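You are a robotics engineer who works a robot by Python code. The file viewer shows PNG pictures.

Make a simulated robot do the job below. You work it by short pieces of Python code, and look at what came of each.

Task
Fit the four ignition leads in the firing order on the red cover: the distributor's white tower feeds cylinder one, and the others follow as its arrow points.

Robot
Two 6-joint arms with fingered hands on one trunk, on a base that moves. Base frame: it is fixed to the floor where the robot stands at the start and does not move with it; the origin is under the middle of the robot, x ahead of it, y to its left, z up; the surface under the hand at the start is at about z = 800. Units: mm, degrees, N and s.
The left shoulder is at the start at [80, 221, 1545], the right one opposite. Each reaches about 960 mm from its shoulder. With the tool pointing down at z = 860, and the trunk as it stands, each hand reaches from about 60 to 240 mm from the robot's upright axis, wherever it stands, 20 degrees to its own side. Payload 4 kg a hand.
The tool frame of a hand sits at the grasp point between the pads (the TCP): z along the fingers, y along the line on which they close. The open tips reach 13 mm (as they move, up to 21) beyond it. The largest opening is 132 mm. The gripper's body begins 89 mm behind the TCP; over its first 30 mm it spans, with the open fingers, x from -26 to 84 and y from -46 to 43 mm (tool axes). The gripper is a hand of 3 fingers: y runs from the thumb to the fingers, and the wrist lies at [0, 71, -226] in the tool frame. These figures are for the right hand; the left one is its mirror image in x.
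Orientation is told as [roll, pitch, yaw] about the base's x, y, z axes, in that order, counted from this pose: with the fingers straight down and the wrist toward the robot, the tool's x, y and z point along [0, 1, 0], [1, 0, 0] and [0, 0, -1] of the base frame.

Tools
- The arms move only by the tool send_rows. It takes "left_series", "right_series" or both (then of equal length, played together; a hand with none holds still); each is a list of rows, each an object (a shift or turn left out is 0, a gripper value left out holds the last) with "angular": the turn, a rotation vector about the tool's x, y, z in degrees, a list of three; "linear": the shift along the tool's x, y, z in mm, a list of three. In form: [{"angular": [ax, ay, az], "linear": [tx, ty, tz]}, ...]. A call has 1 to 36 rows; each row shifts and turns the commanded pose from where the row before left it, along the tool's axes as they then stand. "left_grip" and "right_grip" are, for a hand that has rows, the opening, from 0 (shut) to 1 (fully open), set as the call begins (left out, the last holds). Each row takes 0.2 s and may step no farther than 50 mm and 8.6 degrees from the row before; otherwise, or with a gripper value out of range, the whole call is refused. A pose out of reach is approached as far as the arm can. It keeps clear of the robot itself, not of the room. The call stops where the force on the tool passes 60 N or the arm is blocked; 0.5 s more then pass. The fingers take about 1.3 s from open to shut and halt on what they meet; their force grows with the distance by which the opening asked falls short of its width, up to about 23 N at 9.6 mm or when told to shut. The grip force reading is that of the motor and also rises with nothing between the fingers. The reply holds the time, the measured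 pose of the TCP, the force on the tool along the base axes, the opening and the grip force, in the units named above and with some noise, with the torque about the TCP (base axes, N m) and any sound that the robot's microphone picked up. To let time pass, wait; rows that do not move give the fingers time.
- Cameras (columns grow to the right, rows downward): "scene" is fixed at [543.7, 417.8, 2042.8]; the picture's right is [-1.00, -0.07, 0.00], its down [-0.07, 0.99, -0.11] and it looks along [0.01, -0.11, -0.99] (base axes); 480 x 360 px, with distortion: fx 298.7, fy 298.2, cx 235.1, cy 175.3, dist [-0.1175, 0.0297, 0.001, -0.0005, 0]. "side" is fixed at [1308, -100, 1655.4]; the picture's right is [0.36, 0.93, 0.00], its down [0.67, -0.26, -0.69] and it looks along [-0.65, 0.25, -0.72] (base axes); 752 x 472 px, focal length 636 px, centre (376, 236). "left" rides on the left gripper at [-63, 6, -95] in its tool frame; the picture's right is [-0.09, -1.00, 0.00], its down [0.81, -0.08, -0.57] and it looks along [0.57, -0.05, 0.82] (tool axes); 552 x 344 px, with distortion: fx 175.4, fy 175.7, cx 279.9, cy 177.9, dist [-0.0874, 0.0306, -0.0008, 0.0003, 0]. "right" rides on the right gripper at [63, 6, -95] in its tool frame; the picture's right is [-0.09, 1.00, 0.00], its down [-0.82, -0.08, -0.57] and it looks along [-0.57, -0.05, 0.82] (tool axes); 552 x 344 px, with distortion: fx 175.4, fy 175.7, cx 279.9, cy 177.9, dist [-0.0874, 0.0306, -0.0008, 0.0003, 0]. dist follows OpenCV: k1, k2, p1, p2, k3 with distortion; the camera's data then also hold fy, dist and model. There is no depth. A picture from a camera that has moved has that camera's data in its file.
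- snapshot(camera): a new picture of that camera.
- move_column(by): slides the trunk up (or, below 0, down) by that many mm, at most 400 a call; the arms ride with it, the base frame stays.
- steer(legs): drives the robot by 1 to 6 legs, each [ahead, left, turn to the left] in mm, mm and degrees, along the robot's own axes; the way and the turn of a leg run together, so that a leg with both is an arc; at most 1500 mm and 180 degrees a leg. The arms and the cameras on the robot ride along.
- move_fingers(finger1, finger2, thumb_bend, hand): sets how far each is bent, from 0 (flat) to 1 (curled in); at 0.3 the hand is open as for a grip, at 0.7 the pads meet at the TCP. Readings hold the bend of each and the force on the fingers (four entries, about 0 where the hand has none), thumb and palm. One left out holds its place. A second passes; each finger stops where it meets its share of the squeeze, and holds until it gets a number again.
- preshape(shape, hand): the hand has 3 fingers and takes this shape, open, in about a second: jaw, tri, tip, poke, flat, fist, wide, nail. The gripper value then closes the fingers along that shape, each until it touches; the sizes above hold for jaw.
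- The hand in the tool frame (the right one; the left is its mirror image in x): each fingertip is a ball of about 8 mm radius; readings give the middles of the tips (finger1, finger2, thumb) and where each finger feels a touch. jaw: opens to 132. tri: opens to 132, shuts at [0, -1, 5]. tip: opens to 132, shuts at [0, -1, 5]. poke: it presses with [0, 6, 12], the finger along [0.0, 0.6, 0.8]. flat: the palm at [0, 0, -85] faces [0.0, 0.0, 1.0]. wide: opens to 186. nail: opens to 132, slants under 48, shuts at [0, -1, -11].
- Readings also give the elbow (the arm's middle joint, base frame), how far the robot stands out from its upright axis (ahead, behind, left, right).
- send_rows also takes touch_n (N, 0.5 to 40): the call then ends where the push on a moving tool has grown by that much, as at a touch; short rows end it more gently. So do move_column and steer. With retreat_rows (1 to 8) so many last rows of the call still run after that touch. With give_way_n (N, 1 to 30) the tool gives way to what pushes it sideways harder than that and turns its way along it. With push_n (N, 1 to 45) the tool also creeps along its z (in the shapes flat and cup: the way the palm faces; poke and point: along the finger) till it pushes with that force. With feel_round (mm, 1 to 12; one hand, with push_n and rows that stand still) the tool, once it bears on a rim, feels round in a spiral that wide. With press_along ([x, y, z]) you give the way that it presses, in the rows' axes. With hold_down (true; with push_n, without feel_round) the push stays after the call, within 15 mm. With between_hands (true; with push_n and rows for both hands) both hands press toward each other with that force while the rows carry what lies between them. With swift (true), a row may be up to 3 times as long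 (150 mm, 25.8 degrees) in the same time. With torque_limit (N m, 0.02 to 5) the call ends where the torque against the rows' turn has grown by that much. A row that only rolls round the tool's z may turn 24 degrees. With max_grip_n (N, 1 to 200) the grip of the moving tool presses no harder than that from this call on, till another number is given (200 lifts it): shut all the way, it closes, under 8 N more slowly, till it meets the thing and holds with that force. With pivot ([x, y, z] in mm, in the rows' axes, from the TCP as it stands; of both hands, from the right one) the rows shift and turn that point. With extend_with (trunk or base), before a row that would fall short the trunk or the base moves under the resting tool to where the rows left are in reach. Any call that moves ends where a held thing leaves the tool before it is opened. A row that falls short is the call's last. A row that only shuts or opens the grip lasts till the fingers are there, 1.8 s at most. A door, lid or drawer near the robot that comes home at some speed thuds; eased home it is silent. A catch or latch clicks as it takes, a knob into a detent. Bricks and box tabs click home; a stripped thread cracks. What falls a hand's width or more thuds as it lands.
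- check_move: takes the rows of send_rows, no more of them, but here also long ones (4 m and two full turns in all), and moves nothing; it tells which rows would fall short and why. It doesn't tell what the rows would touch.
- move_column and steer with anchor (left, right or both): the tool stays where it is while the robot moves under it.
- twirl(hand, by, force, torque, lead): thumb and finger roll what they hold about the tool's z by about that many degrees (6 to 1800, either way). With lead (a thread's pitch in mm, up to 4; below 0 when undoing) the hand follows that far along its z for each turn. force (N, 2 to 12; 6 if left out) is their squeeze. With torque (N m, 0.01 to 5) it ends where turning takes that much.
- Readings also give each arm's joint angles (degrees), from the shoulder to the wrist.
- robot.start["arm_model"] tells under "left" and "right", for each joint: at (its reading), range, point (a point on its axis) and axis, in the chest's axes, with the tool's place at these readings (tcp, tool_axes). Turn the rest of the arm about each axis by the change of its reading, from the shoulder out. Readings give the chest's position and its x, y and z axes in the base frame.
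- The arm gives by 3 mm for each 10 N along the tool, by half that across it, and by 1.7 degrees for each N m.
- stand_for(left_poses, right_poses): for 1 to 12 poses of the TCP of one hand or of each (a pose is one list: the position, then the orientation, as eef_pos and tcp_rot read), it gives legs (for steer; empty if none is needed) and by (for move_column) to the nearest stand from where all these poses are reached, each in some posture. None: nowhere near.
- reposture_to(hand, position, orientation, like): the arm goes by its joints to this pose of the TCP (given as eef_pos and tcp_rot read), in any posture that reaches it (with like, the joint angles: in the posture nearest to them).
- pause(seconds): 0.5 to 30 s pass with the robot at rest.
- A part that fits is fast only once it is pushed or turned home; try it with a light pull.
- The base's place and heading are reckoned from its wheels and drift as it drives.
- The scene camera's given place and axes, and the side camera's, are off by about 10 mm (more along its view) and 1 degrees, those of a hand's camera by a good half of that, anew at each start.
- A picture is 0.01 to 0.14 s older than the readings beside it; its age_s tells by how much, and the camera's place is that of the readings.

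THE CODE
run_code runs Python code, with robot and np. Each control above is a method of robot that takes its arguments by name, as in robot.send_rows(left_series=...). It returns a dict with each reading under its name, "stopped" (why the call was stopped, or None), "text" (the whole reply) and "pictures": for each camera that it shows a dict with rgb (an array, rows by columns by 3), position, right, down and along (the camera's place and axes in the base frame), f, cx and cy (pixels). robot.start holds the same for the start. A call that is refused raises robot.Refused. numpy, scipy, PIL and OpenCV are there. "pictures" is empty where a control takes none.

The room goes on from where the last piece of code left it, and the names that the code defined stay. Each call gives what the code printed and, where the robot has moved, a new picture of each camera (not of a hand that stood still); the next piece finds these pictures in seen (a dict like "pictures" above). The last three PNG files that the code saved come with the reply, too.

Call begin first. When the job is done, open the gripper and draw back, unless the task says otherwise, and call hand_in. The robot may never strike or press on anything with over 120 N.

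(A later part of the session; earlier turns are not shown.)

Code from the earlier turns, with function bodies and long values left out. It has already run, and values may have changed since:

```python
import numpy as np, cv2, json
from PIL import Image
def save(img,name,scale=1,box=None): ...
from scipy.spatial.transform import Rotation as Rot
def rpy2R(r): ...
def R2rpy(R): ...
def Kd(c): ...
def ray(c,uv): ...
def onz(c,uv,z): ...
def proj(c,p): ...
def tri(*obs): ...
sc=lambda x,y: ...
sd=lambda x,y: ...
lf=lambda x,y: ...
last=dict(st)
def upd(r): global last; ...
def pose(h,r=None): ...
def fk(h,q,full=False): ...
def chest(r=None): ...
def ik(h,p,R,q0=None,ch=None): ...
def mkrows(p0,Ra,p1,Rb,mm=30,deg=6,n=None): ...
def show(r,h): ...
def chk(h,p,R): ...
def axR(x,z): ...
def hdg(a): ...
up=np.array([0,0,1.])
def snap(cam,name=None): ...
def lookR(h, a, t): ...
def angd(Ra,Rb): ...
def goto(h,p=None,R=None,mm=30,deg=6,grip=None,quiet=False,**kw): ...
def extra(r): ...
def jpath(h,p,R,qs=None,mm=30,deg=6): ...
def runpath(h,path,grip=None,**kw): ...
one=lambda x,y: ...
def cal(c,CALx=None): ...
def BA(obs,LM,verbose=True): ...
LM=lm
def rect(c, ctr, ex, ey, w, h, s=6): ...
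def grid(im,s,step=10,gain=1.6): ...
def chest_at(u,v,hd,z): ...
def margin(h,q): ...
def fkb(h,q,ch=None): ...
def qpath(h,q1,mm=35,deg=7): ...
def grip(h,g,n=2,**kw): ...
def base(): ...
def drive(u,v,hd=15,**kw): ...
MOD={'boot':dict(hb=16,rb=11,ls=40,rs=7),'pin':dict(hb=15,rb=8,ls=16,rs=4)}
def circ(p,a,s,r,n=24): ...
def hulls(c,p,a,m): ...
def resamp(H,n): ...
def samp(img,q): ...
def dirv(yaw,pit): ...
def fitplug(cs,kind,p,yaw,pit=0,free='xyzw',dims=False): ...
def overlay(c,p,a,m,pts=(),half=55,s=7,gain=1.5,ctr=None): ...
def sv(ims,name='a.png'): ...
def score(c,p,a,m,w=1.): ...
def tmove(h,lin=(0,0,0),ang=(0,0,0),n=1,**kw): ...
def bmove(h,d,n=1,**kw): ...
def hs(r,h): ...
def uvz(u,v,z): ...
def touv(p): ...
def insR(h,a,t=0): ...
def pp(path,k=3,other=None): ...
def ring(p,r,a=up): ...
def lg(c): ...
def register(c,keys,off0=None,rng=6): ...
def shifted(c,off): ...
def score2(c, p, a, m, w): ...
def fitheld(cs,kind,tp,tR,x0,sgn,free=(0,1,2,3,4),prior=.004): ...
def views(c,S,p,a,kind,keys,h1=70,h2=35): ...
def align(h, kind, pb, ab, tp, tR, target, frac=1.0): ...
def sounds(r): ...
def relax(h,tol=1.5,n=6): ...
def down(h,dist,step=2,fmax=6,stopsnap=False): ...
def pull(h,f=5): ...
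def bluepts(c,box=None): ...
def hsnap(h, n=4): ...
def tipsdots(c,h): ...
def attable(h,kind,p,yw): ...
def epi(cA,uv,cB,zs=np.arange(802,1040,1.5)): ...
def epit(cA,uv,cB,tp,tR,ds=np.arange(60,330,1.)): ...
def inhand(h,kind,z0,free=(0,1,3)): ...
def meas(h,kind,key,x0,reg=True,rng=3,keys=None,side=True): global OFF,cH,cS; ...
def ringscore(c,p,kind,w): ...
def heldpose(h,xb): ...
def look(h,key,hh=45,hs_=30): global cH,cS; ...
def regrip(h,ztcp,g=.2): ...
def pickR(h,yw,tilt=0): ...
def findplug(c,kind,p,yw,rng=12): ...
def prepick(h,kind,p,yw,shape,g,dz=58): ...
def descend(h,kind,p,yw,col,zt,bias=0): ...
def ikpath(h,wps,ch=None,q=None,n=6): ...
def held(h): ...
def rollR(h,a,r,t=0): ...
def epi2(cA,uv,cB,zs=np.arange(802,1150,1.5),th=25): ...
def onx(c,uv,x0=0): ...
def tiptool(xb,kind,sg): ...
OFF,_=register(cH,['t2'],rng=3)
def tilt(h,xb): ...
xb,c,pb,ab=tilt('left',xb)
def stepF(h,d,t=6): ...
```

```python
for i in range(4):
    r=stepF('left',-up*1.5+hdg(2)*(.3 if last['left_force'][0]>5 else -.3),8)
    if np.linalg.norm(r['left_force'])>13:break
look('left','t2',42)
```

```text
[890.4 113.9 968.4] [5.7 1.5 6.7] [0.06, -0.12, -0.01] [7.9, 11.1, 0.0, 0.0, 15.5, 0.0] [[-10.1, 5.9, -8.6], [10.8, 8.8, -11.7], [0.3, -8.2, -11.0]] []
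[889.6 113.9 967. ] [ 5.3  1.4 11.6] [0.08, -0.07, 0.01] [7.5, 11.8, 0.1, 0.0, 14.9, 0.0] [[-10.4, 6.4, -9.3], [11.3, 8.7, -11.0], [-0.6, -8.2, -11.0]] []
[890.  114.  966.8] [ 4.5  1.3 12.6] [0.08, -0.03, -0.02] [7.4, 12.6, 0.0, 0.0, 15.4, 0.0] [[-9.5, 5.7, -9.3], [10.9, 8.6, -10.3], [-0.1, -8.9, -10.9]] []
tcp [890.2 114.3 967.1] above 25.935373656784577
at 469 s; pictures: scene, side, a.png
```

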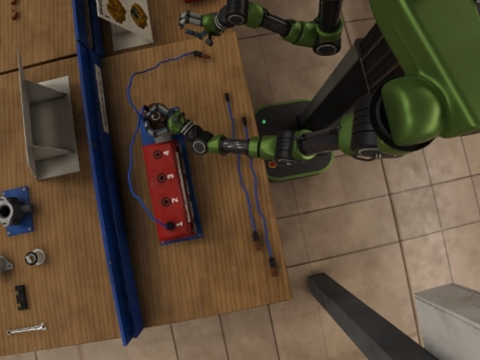

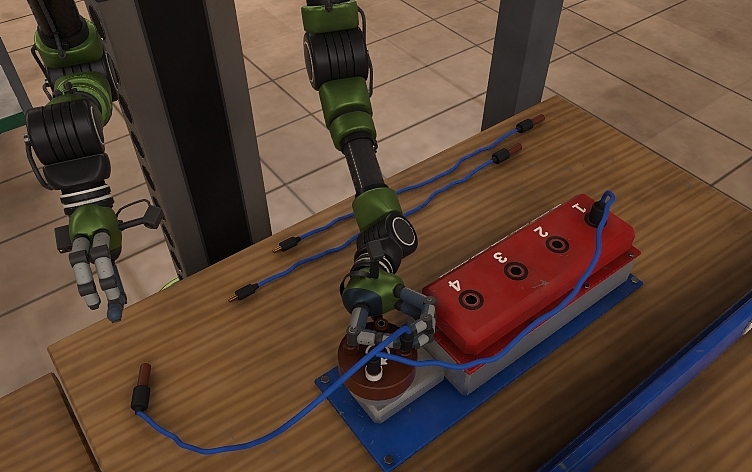

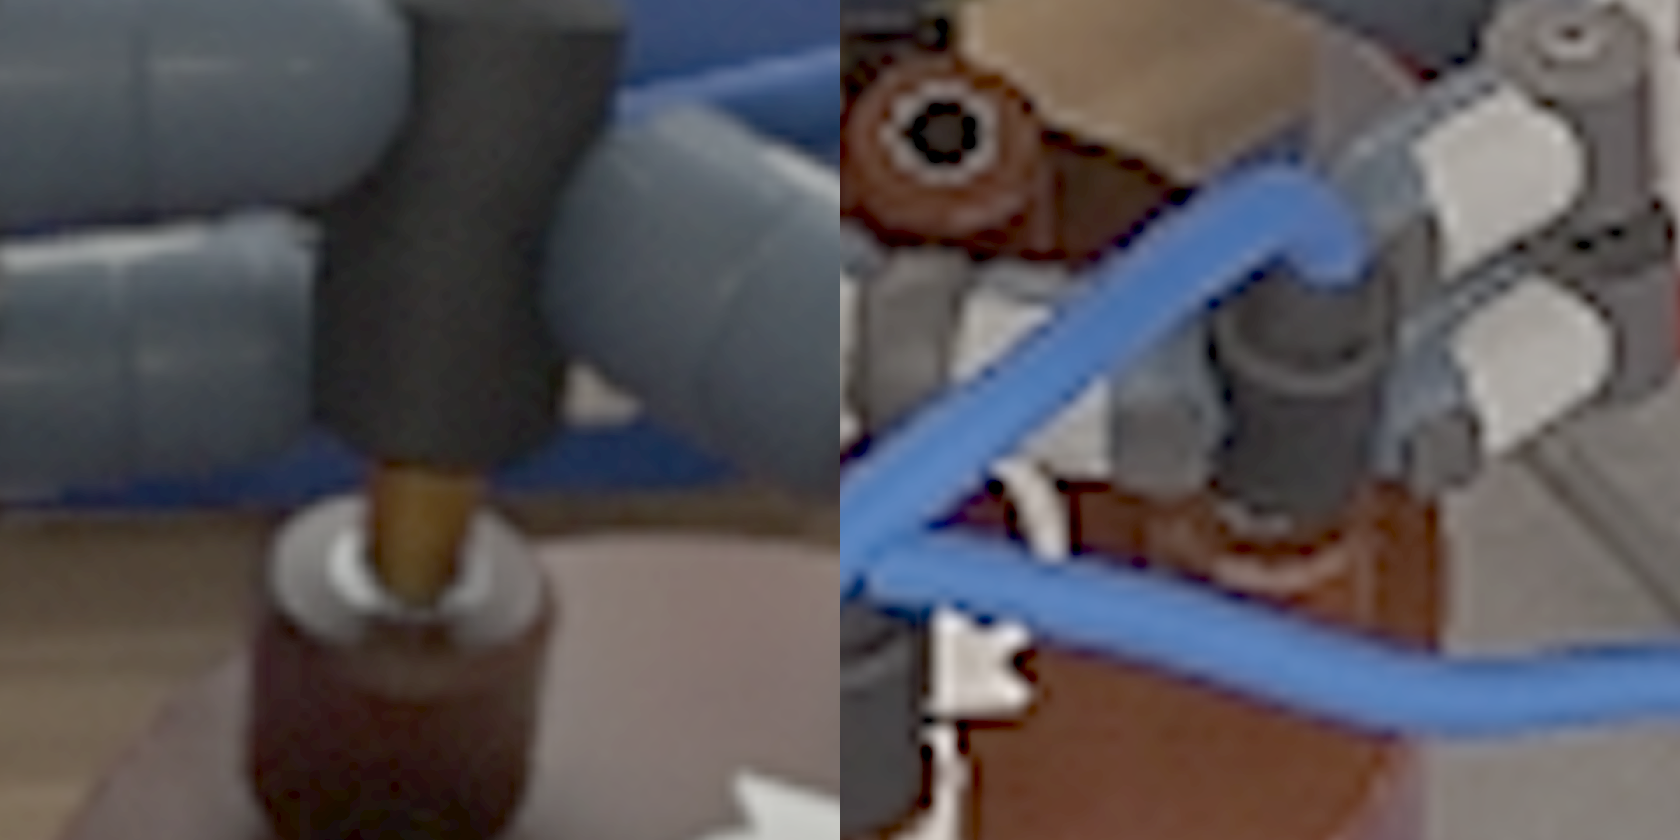

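```python
r=stepF('left',up*2.5,8)
cH=hsnap('left');cS=cal(snap('side'));tp,tR=cH['tcp']
o2,s_=register(cH,['t4'],rng=3);print(OFF,o2)
res=[]
for t0 in(-12,-20,-28):
    pb,ab,xb=fitheld([cH,shifted(cS,OFF)],'pin',tp,tR,[0,-1,-8,3,t0],1,prior=.0005)
    s=sum(score2(c_,pb,ab,MOD['pin'],1) for c_ in(cH,shifted(cS,OFF)));print(xb,ab*100,pb+ab*29.7-LM['t2']-OFF,s);res.append((s,pb,ab,xb))
_,pb,ab,xb=max(res,key=lambda x:x[0])
sv(views(cH,cS,pb,ab,'pin',['t2','t4'],60,28))
```

```text
[890.1 114.  966.9] [3.2 2.1 8.6] [0.07, -0.07, -0.01] [7.5, 12.8, 0.0, 0.0, 15.8, 0.0] [[-10.1, 5.8, -8.9], [10.9, 8.9, -11.6], [0.1, -8.7, -11.6]] []
[ 3.1 -3.4  0. ] [ 1.5 -3.6  0. ]
[  3.9  -1.1  -5.9   3.3 -14.9] [ -4.1   1.9 -99.9] [ 4.4  0.1 -8.9] 1.3250122990290774
[  3.9  -1.3  -5.5   3.9 -16.5] [ -6.9   3.  -99.7] [ 3.9  0.2 -8.7] 1.32669293342026
[  3.8  -1.5  -5.3   4.9 -19.9] [-12.9   4.3 -99.1] [ 2.3  0.4 -8.4] 1.2913450148057324
at 470 s; pictures: scene, side, a.png
```

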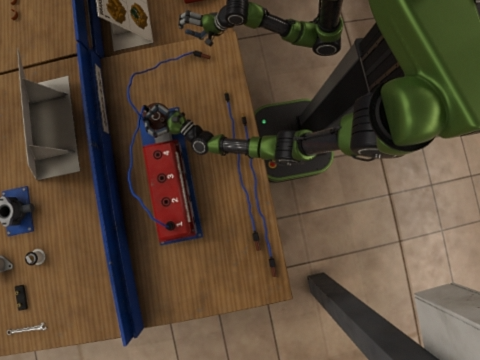

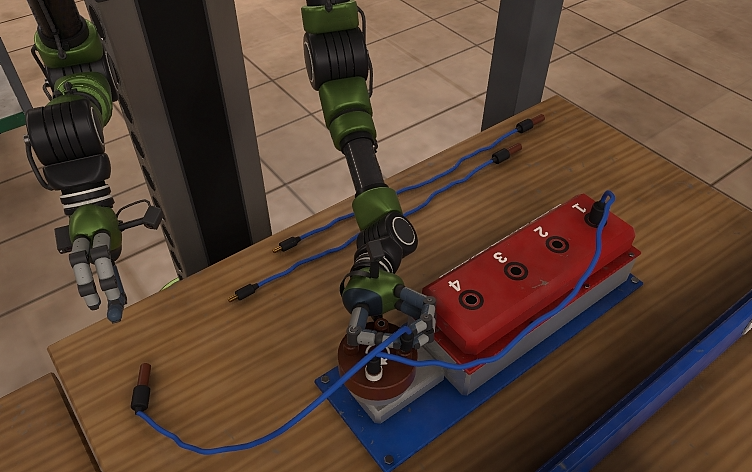

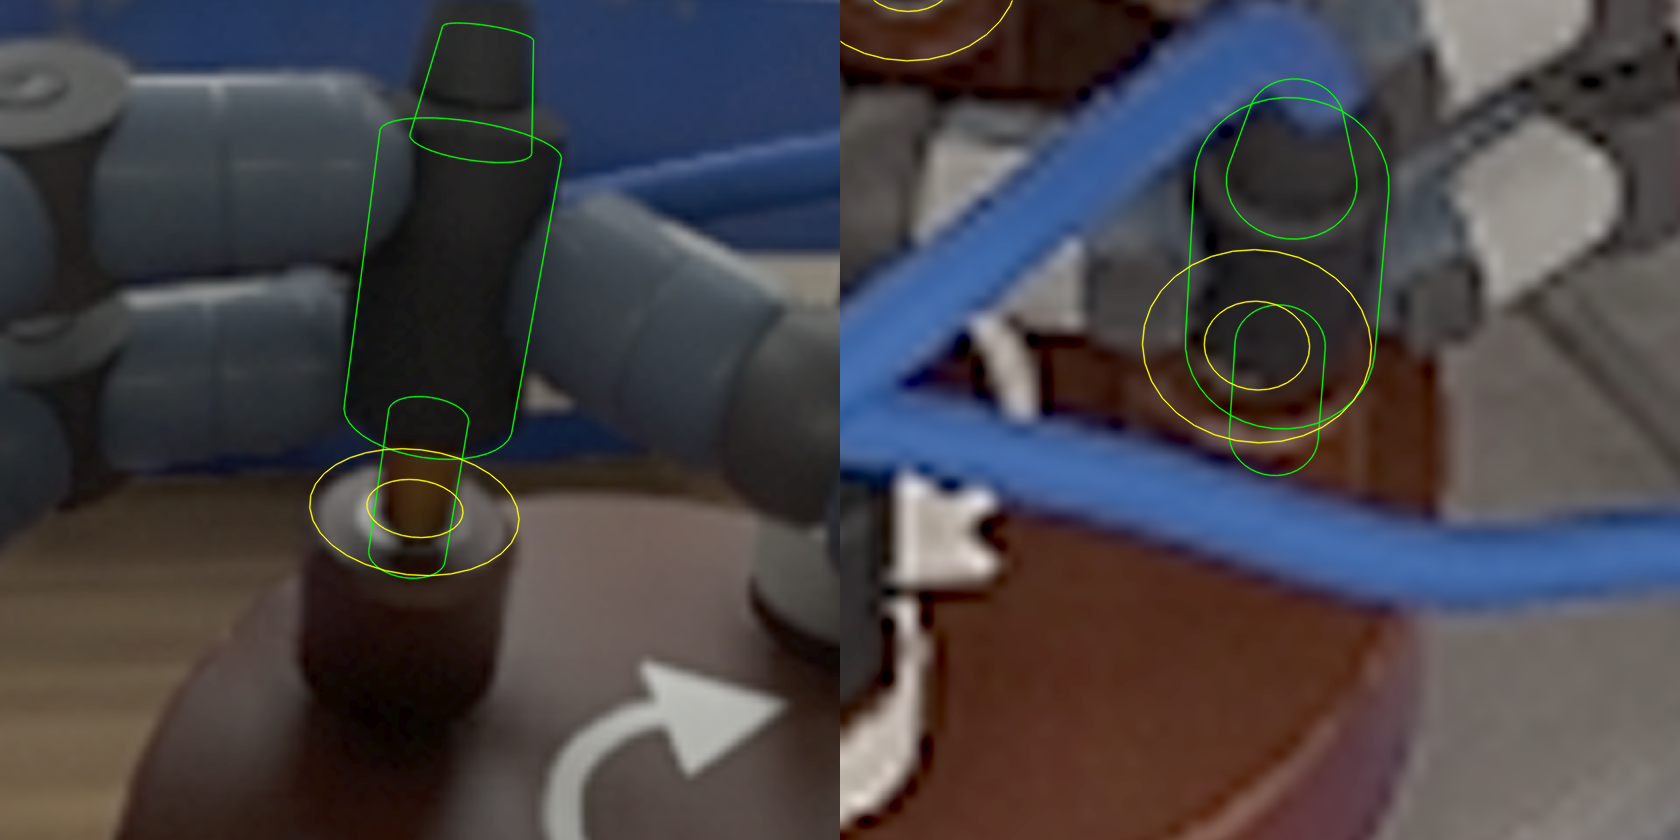

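```python
Ss=shifted(cS,OFF);top=pb-ab*13.7
ptop,er=tri((cH,proj(cH,top)+[1.4,-5]),(Ss,proj(Ss,top)+[0,-1.7]));hole=LM['t2']+OFF
print(ptop-hole,er,'tool',tR.T@(ptop-tp))
a=(hole-ptop)/np.linalg.norm(hole-ptop);print(a*100,'depth',43.4-np.linalg.norm(hole-ptop),'tool axis',tR.T@a*100)
sv(views(cH,cS,ptop+a*13.7,a,'pin',['t2'],60,28))
```

```text
[ 6.7 -1.3 38. ] [0.2 0.2] tool [-12.6  -2.6  -1. ]
[-17.4   3.5 -98.4] depth 4.7782875591383345 tool axis [ 92.1   7.3 -38.2]
at 470 s; pictures: a.png
```

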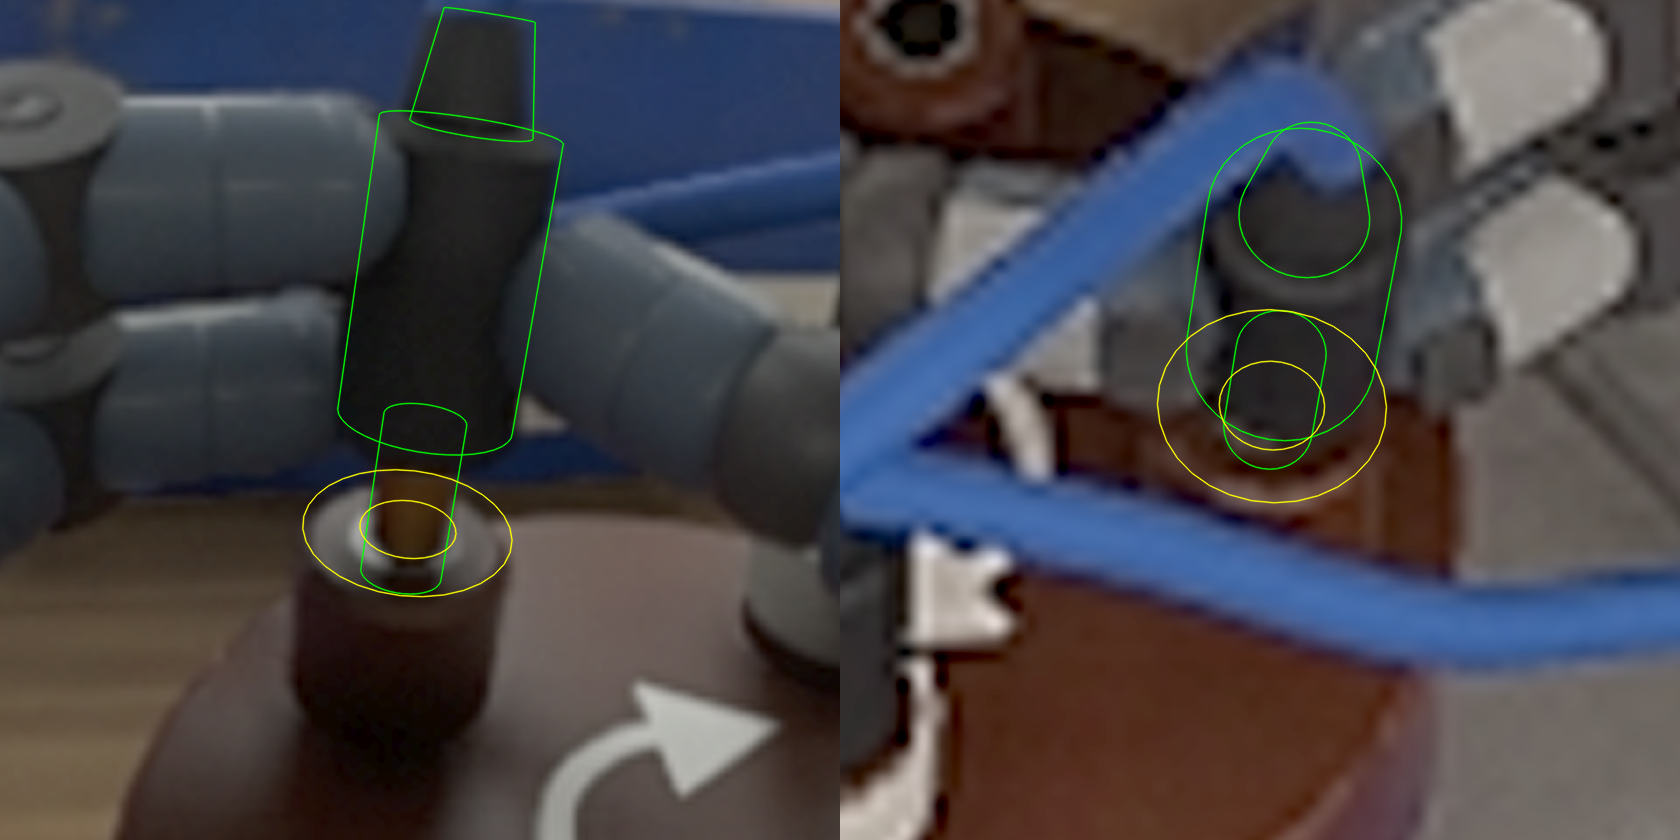

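```python
piv=tR.T@(hole-up*2.5-tp);print(piv)
Rn=tR@Rot.from_euler('y',-11,degrees=True).as_matrix();pn=hole-up*2.5-Rn@piv
ikpath('left',[(tp,tR),(pn,Rn),(pn-up*12,Rn)])
r=stepF('left',up*1.5+hdg(2)*.5,8)
for i in range(4):
    r=tmove('left',(0,0,0),(0,-2.4,-.3),n=2,pivot=[float(x) for x in piv],touch_n=6)
    print(np.array(r['left_eef_pos']),np.array(r['left_tcp_rot']),np.array(r['left_force']),r['left_wrist_torque'],r['left_finger forces'],r.get('left_touch'),sounds(r))
    if r['stopped'] or np.linalg.norm(r['left_force'])>11 or np.linalg.norm(r['left_wrist_torque'])>.35:break
look('left','t2',42)
```

```text
[ 25.4   0.4 -16.4]
[ 883.9 -118.4  968.5] [-19.   23.2   0.   34.4 141.7 -61.6 -70.4] margin 20 err 0.0 dq 5
[ 883.9 -118.4  956.5] [-19.1  27.2   0.   24.6 143.5 -66.1 -74.3] margin 11 err 0.0 dq 2
[890.1 114.  967. ] [4.1 2.1 7.2] [0.07, -0.1, -0.03] [7.4, 13.1, 0.0, 0.0, 16.0, 0.0] [[-9.7, 6.1, -9.3], [11.2, 9.0, -12.0], [-0.4, -7.9, -11.2]] []
[888.6 115.4 968. ] [-104.8    2.2   91.9] [5.  0.5 7. ] [0.06, -0.08, 0.02] [6.9, 12.9, 0.0, 0.1, 16.6, 0.0] [[-9.7, 6.0, -8.3], [10.9, 9.1, -11.6], [0.1, -8.5, -11.1]] []
[888.  116.2 969.3] [-107.2    2.6   91.8] [ 6.  -1.   5.5] [0.03, -0.11, -0.02] [7.1, 12.3, 0.0, 0.0, 16.9, 0.0] [[-9.8, 6.1, -8.0], [10.5, 7.4, -11.8], [-0.1, -8.1, -11.4]] []
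[887.2 114.8 966.6] [-109.6    2.6   91.7] [7.4 0.4 1.5] [0.04, -0.18, -0.02] [7.2, 13.2, 0.0, 0.0, 16.4, 0.0] [[-10.1, 5.1, -8.5], [10.9, 7.7, -11.6], [0.2, -8.1, -11.2]] []
[884.4 116.4 966.8] [-111.9    3.1   91.7] [6.1 0.5 4. ] [-0.11, 0.05, -0.03] [7.2, 13.2, 0.1, 0.0, 19.3, 0.6] [[-9.5, 5.7, -7.5], [10.8, 8.6, -11.7], [0.1, -8.1, -10.9]] []
tcp [884.5 116.6 967.2] above 26.025011034962972
at 474 s; pictures: scene, left, side, a.png
```

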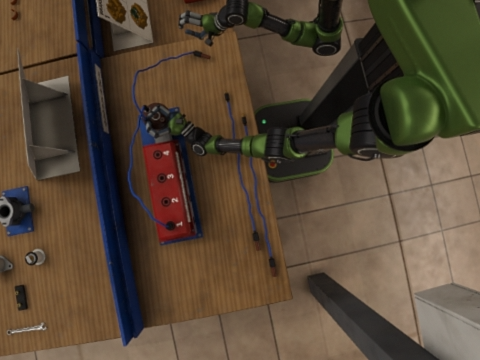

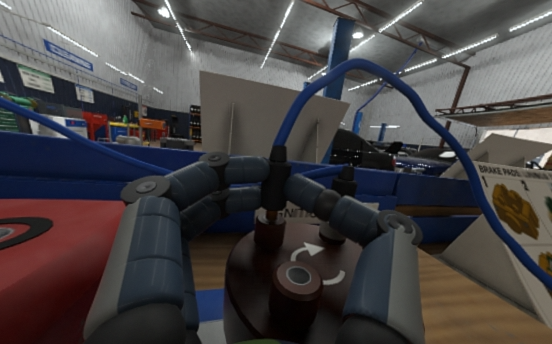

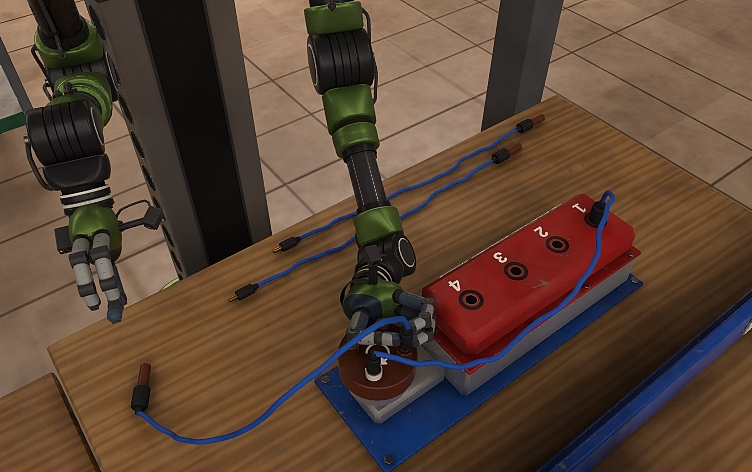

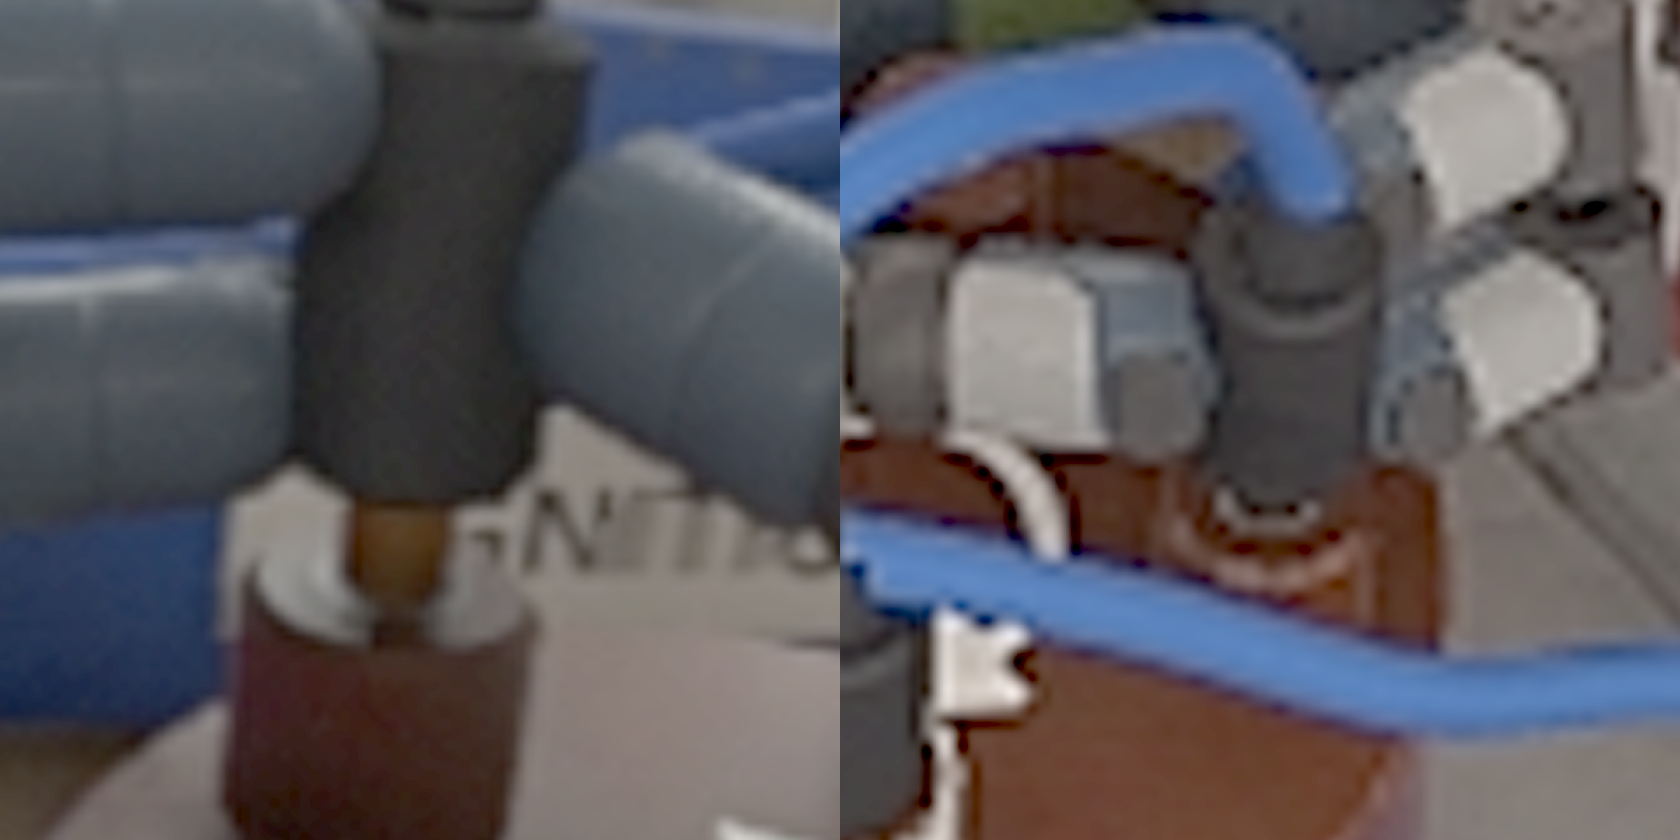

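```python
r=stepF('left',hdg(2)*1.2,8)
r=grip('left',0,3,max_grip_n=6);show(r,'left');hs(r,'left')
c1_=hsnap('left',1);s1_=cal(snap('side'))
r=grip('left',.125,4,max_grip_n=6);show(r,'left');hs(r,'left')
c2_=hsnap('left',1);s2_=cal(snap('side'))
p=LM['t2']+[0,0,15]
Image.fromarray(np.vstack([np.hstack([overlay(a,p,up,None,half=60,s=5,ctr=proj(a,p+OFF),gain=1.9),overlay(b,p,up,None,half=30,s=10,ctr=proj(b,p),gain=1.9)]) for a,b in((c1_,s1_),(c2_,s2_))])).save('a.png')
```

```text
[884.6 116.4 966.8] [4.4 0.6 5.3] [-0.14, 0.05, -0.06] [7.0, 13.2, 0.1, 0.0, 19.1, 0.8] [[-9.9, 6.9, -7.7], [10.0, 7.6, -11.5], [0.0, -7.6, -10.5]] []
left pos [884.3 116.5 966.5] rot [-111.7    3.2   91.7] F [2.7 1.1 4.9] w 11.6 ff 6.1 q [-19.5  20.3   0.   40.3 141.3 -58.2 -66.8] stop None
 w 11.6 ff [1.1, 4.6, 0.0, 0.0, 7.5, 0.4] tips [[-12.5, 13.2, -11.4], [12.3, 14.0, -11.2], [0.0, -15.1, -12.5]] [[-10.2, 7.5, -7.0], [11.4, 9.4, -11.7], [-0.3, -7.9, -10.9]]
left pos [886.3 115.6 968.6] rot [-111.4    3.3   91.6] F [-0.1  1.2  1.4] w 16.0 ff 0.0 q [-19.5  20.2   0.   40.7 141.1 -58.  -66.3] stop None
 w 16.0 ff [0.0, 0.0, 0.1, 0.1, 2.9, 0.8] tips [[-12.3, 14.8, -10.7], [12.1, 15.3, -11.3], [-0.7, -17.3, -12.3]] [None, None, [8.6, -54.7, -60.3]]
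at 478 s; pictures: scene, left, side, a.png
```

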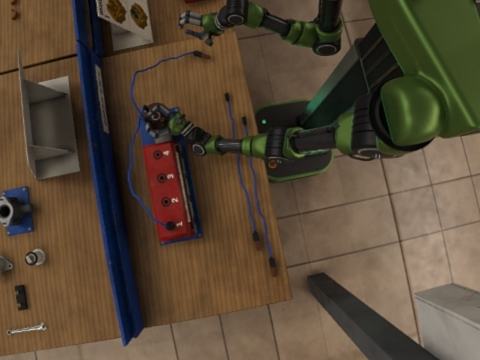

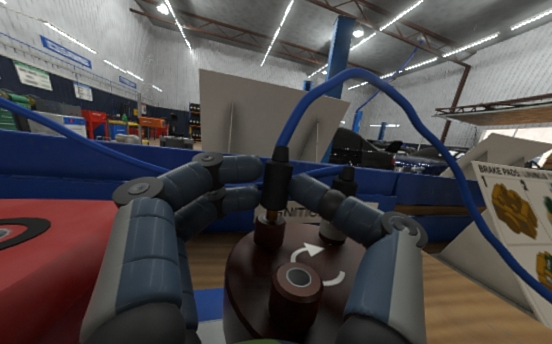

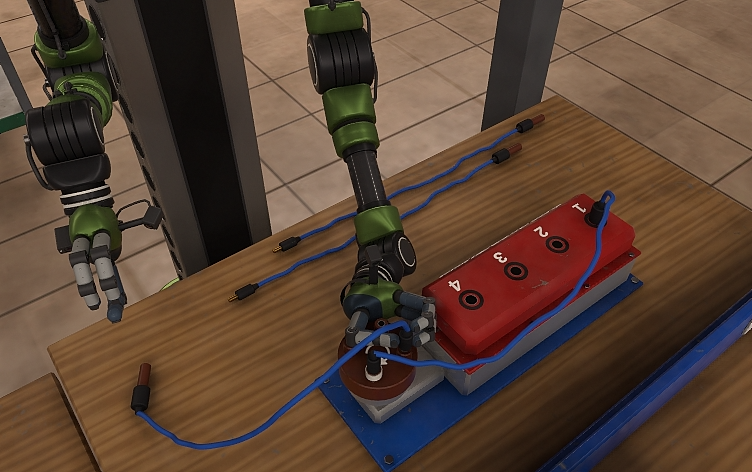

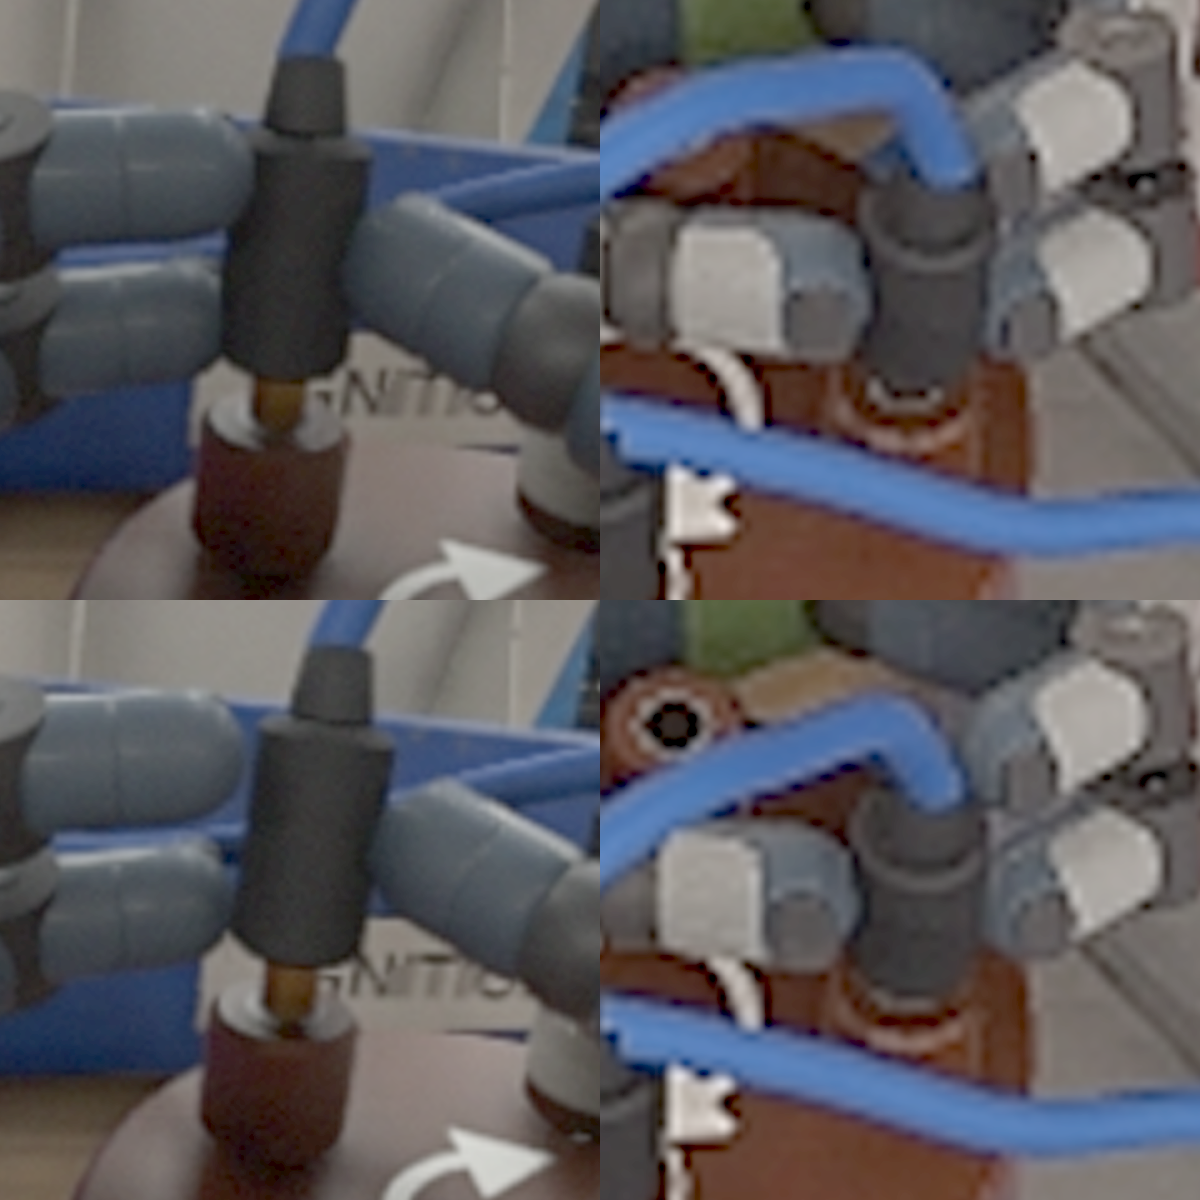

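```python
r=grip('left',.16,3,max_grip_n=200)
cH=hsnap('left');tp,tR=cH['tcp']
ctr=LM['t2']+OFF+[.5,-.7,22];print(tR.T@(ctr-tp))
Rn=insR('left',1,0);pn=ctr-Rn@np.array([2,-.5,-11.5])
r=goto('left',pn,Rn,mm=2,deg=2.5,touch_n=4);hs(r,'left')
cH=hsnap('left');cS=cal(snap('side'));tp,tR=cH['tcp']
o2,_=register(cH,['t4'],rng=3);print(o2,OFF,tR.T@(ctr-tp))
sv(views(cH,cS,ctr,-up,'pin',['t2','t4'],60,28))
```

```text
[ 3.4 -2.8 -7.1]
left pos [890.4 113.2 960.1] rot [-90.4  -0.2  91.1] F [-0.2  0.3 -0.8] w 20.4 ff 0.0 q [-19.2  10.3   0.   69.6 105.2 -34.9 -18.7] stop None
 w 20.4 ff [0.0, 0.0, 0.0, 0.0, 0.0, 0.1] tips [[-12.3, 17.6, -10.9], [11.9, 18.4, -11.4], [0.0, -18.8, -11.7]] None
[ 2.1 -3.3  0. ] [ 3.1 -3.4  0. ] [ -2.6   0.1 -10.2]
at 483 s; pictures: scene, left, side, a.png
```

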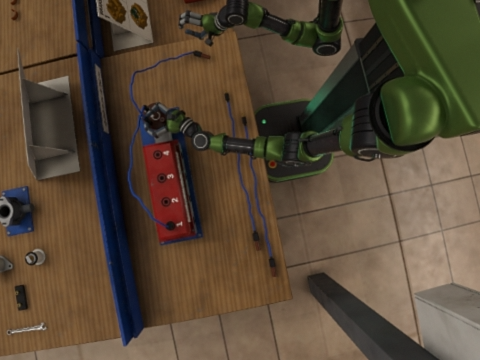

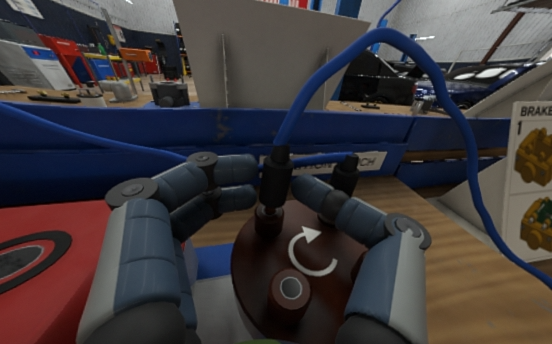

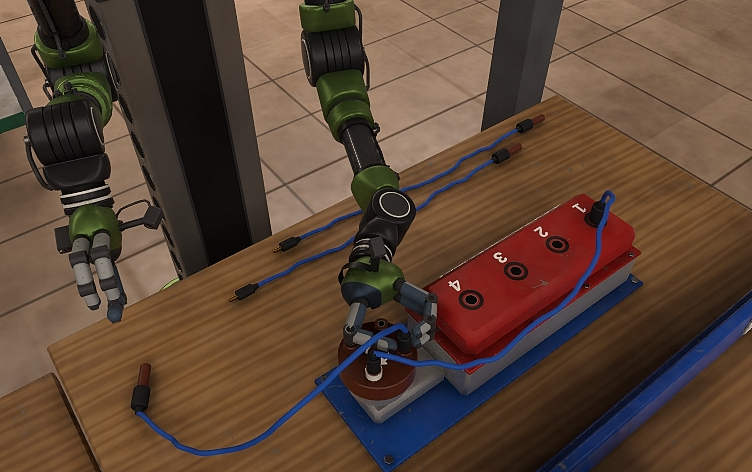

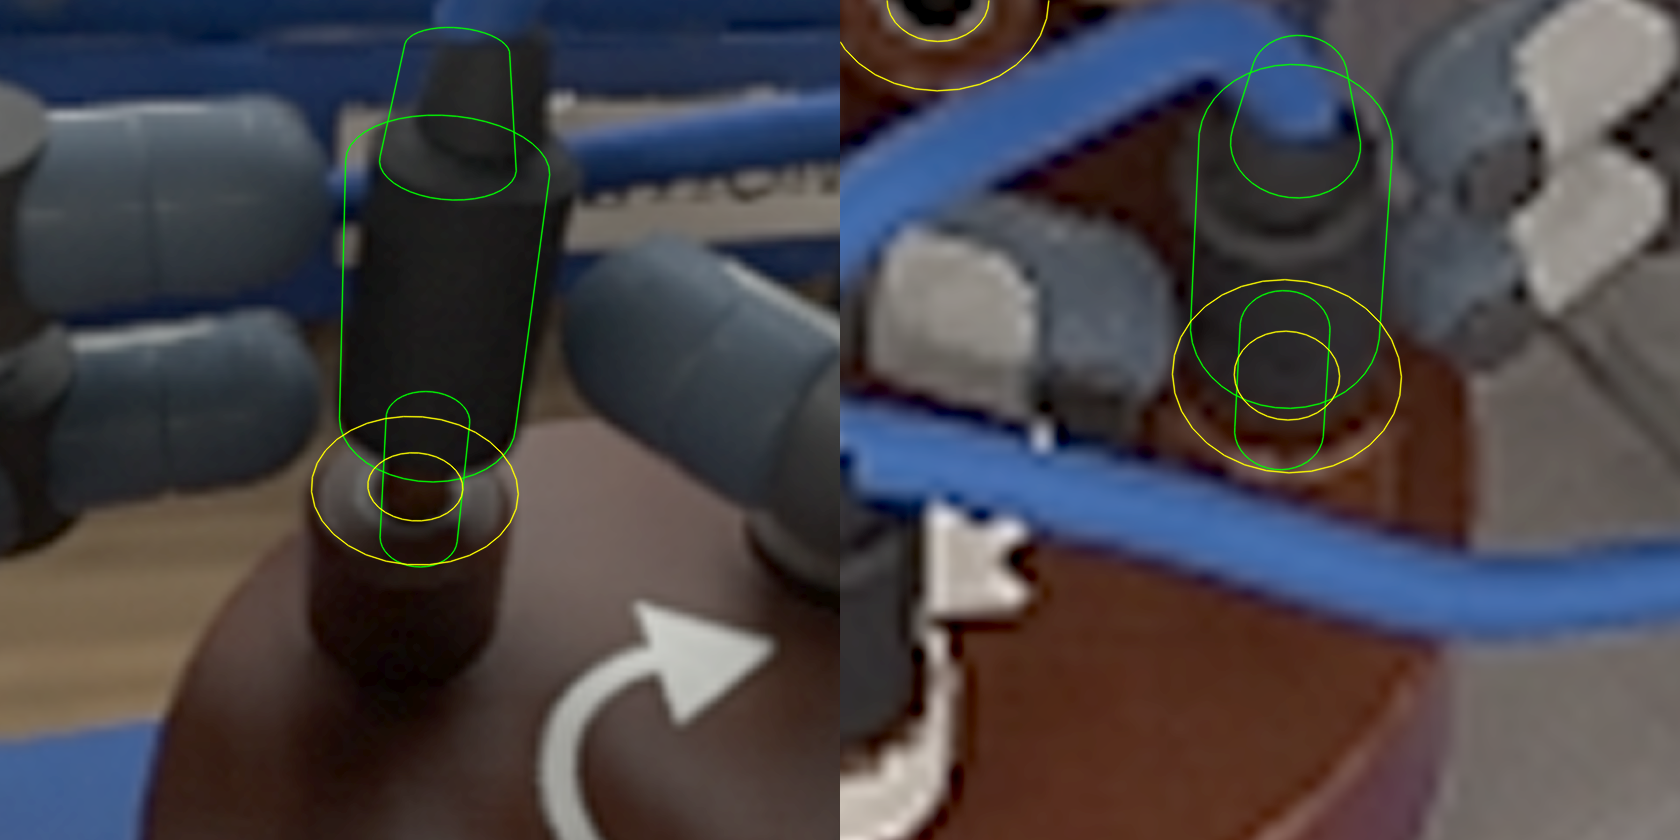

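```python
r=tmove('left',(-5,-.5,2.8),n=3);show(r,'left')
r=grip('left',0,5,max_grip_n=6);hs(r,'left');r=grip('left',0,3,max_grip_n=200);show(r,'left');hs(r,'left')
r=stepF('left',-hdg(1)*1.5+hdg(91)*.7)
r=down('left',22,2,14,stopsnap=True);hs(r,'left')
look('left','t2',42)
```

```text
left pos [893.8 111.8 965.4] rot [-90.4  -0.2  91.1] F [-0.1  0.5 -0.4] w 20.4 ff 0.1 q [-19.3  10.4   0.   70.3 104.1 -34.7 -17.3] stop None
 w 13.6 ff [2.3, 2.9, 0.0, 0.1, 5.1, 0.1] tips [[-11.7, 14.3, -10.8], [11.3, 15.6, -11.1], [-0.5, -14.8, -11.8]] [[-11.9, 7.5, -12.1], [12.2, 9.4, -12.0], [-0.2, -8.0, -11.0]]
left pos [893.5 111.7 965.1] rot [-90.4  -0.3  91.1] F [ 0.2 -0.1  0.1] w 13.2 ff 22.7 q [-19.3  10.5   0.   70.2 104.1 -34.7 -17.3] stop None
 w 13.2 ff [9.2, 9.7, 0.0, 0.0, 19.1, 0.0] tips [[-11.8, 13.3, -12.2], [12.1, 15.3, -10.7], [0.4, -14.3, -12.9]] [[-11.1, 8.7, -11.3], [11.7, 9.6, -11.4], [0.1, -8.4, -12.0]]
[892.2 113.6 966.8] [ 3.1 -1.2 -0.1] [-0.04, -0.06, 0.0] [9.4, 9.1, 0.1, 0.0, 20.2, 0.0] [[-11.4, 8.3, -13.0], [12.6, 8.8, -11.9], [0.3, -8.2, -11.2]] []
[892.  113.6 966.7] [ 1.7 -1.9  2.6] [-0.03, 0.01, 0.01] 12.9 [9.4, 9.2, 0.0, 0.1, 20.3, 0.1] []
[892.6 112.  964.7] [ 1.8 -2.5  3.5] [-0.01, 0.0, 0.0] 12.9 [9.4, 9.5, 0.0, 0.1, 20.3, 0.0] []
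[892.8 112.  964.4] [ 2.1 -1.1  5.6] [-0.03, 0.05, 0.04] 12.9 [9.8, 9.7, 0.0, 0.0, 20.1, 0.0] []
[892.2 112.  965.8] [ 1.9 -1.   9.5] [-0.04, 0.06, -0.06] 13.0 [9.9, 10.3, 0.1, 0.0, 20.4, 0.0] []
[892.3 112.  965.4] [ 1.5 -0.9 12.5] [-0.01, 0.09, -0.02] 13.0 [9.9, 10.4, 0.1, 0.1, 20.4, 0.0] []
[893.1 113.6 963.5] [ 1.6 -0.7 14.6] [-0.03, 0.15, 0.0] 13.0 [10.2, 10.2, 0.1, 0.1, 20.0, 0.0] []
 w 13.0 ff [10.2, 10.2, 0.1, 0.1, 20.0, 0.0] tips [[-11.8, 13.3, -12.2], [12.3, 15.2, -12.1], [0.4, -14.3, -12.9]] [[-10.8, 9.5, -12.5], [12.0, 8.7, -11.7], [0.1, -8.2, -12.0]]
tcp [893.5 113.4 963.9] above 22.75920581796686
at 490 s; pictures: scene, left, side, a.png
```

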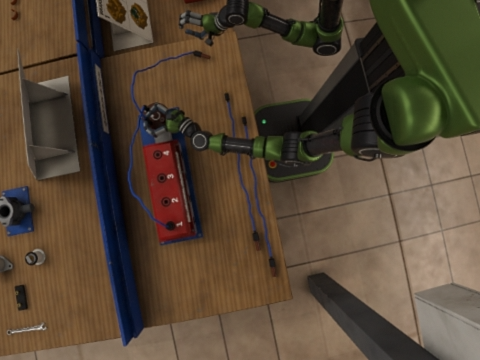

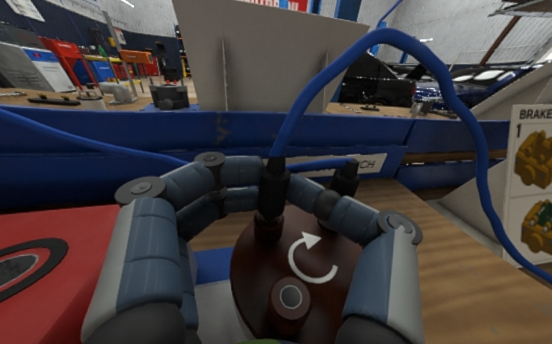

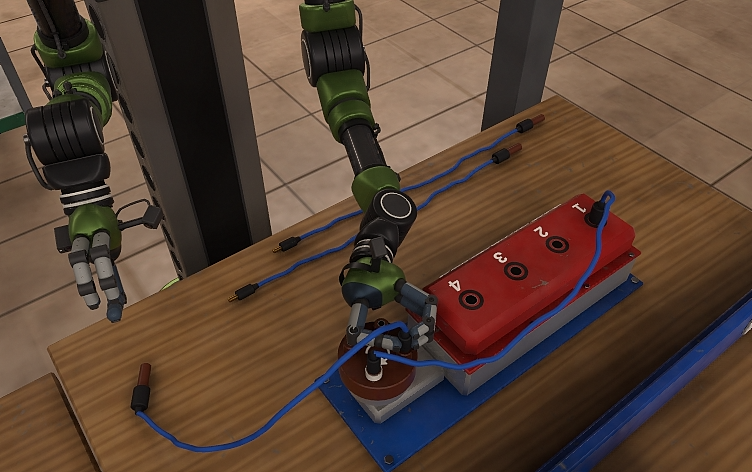

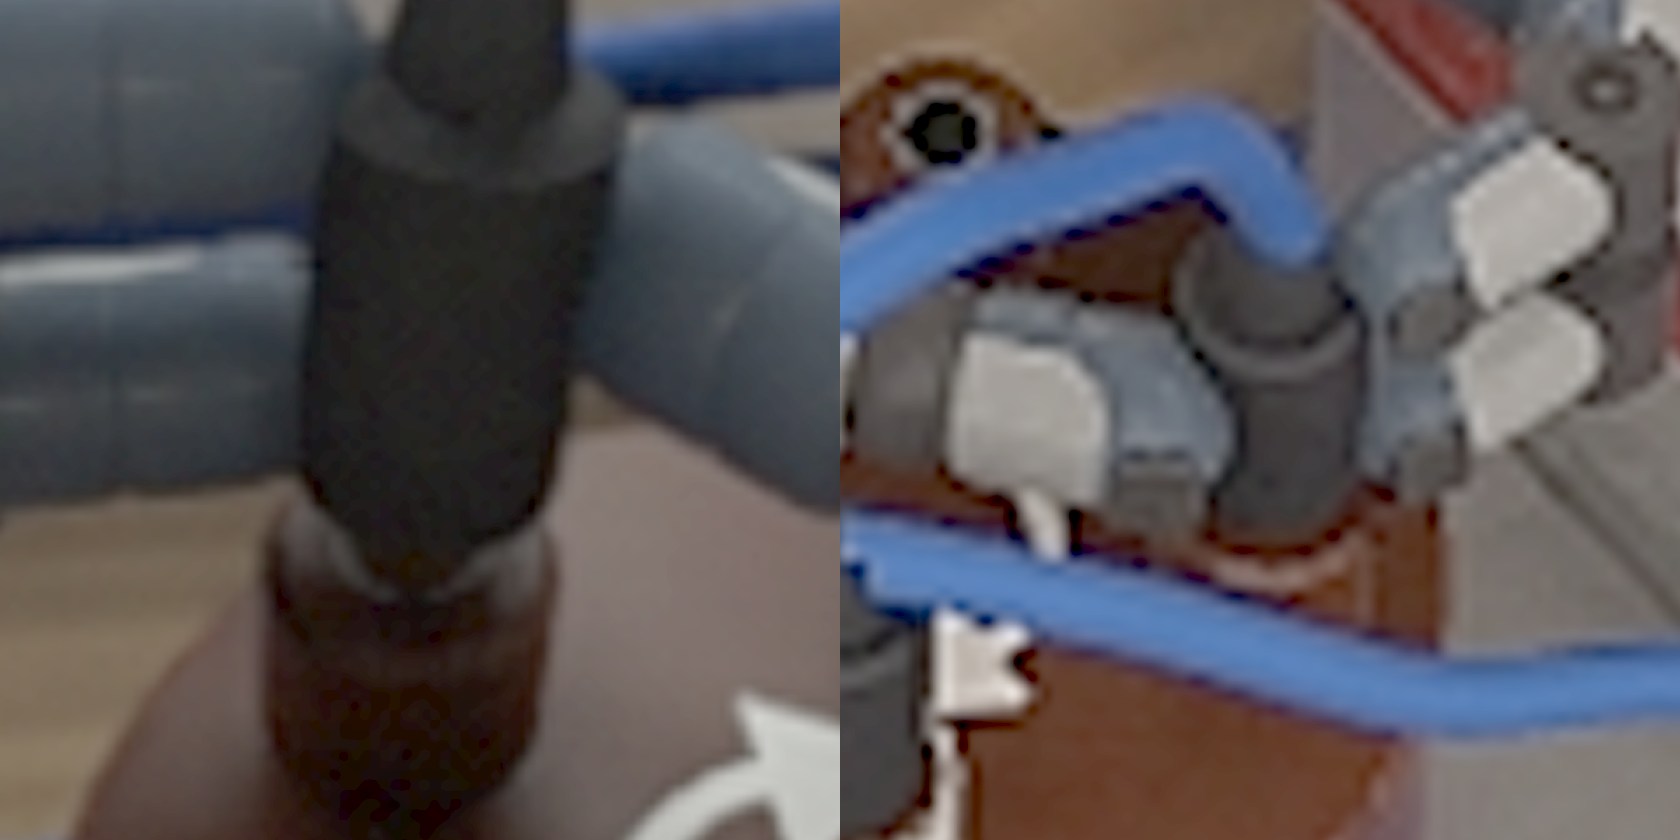

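```python
r=down('left',14,2,21,stopsnap=True);hs(r,'left')
look('left','t2',42)
```

```text
[893.1 113.7 963. ] [ 0.9 -0.5 17.8] [0.0, 0.19, -0.01] 13.0 [10.0, 10.0, 0.0, 0.1, 19.2, 0.0] []
[892.9 112.1 961.7] [ 1.5  0.9 20.3] [-0.05, 0.21, 0.01] 12.9 [10.6, 9.7, 0.0, 0.0, 19.4, 0.0] []
[892.8 112.1 961.2] [ 0.8  0.8 22.4] [-0.06, 0.24, -0.01] 12.5 [10.5, 9.9, 0.0, 0.0, 18.9, 0.0] []
 w 12.5 ff [10.5, 9.9, 0.0, 0.0, 18.9, 0.0] tips [[-11.8, 13.3, -12.2], [11.8, 15.0, -11.5], [0.4, -14.3, -12.9]] [[-11.0, 9.3, -11.8], [12.5, 9.1, -11.6], [-0.1, -8.5, -12.4]]
tcp [892.6 113.4 961.9] above 20.70391653128104
at 492 s; pictures: scene, side, a.png
```

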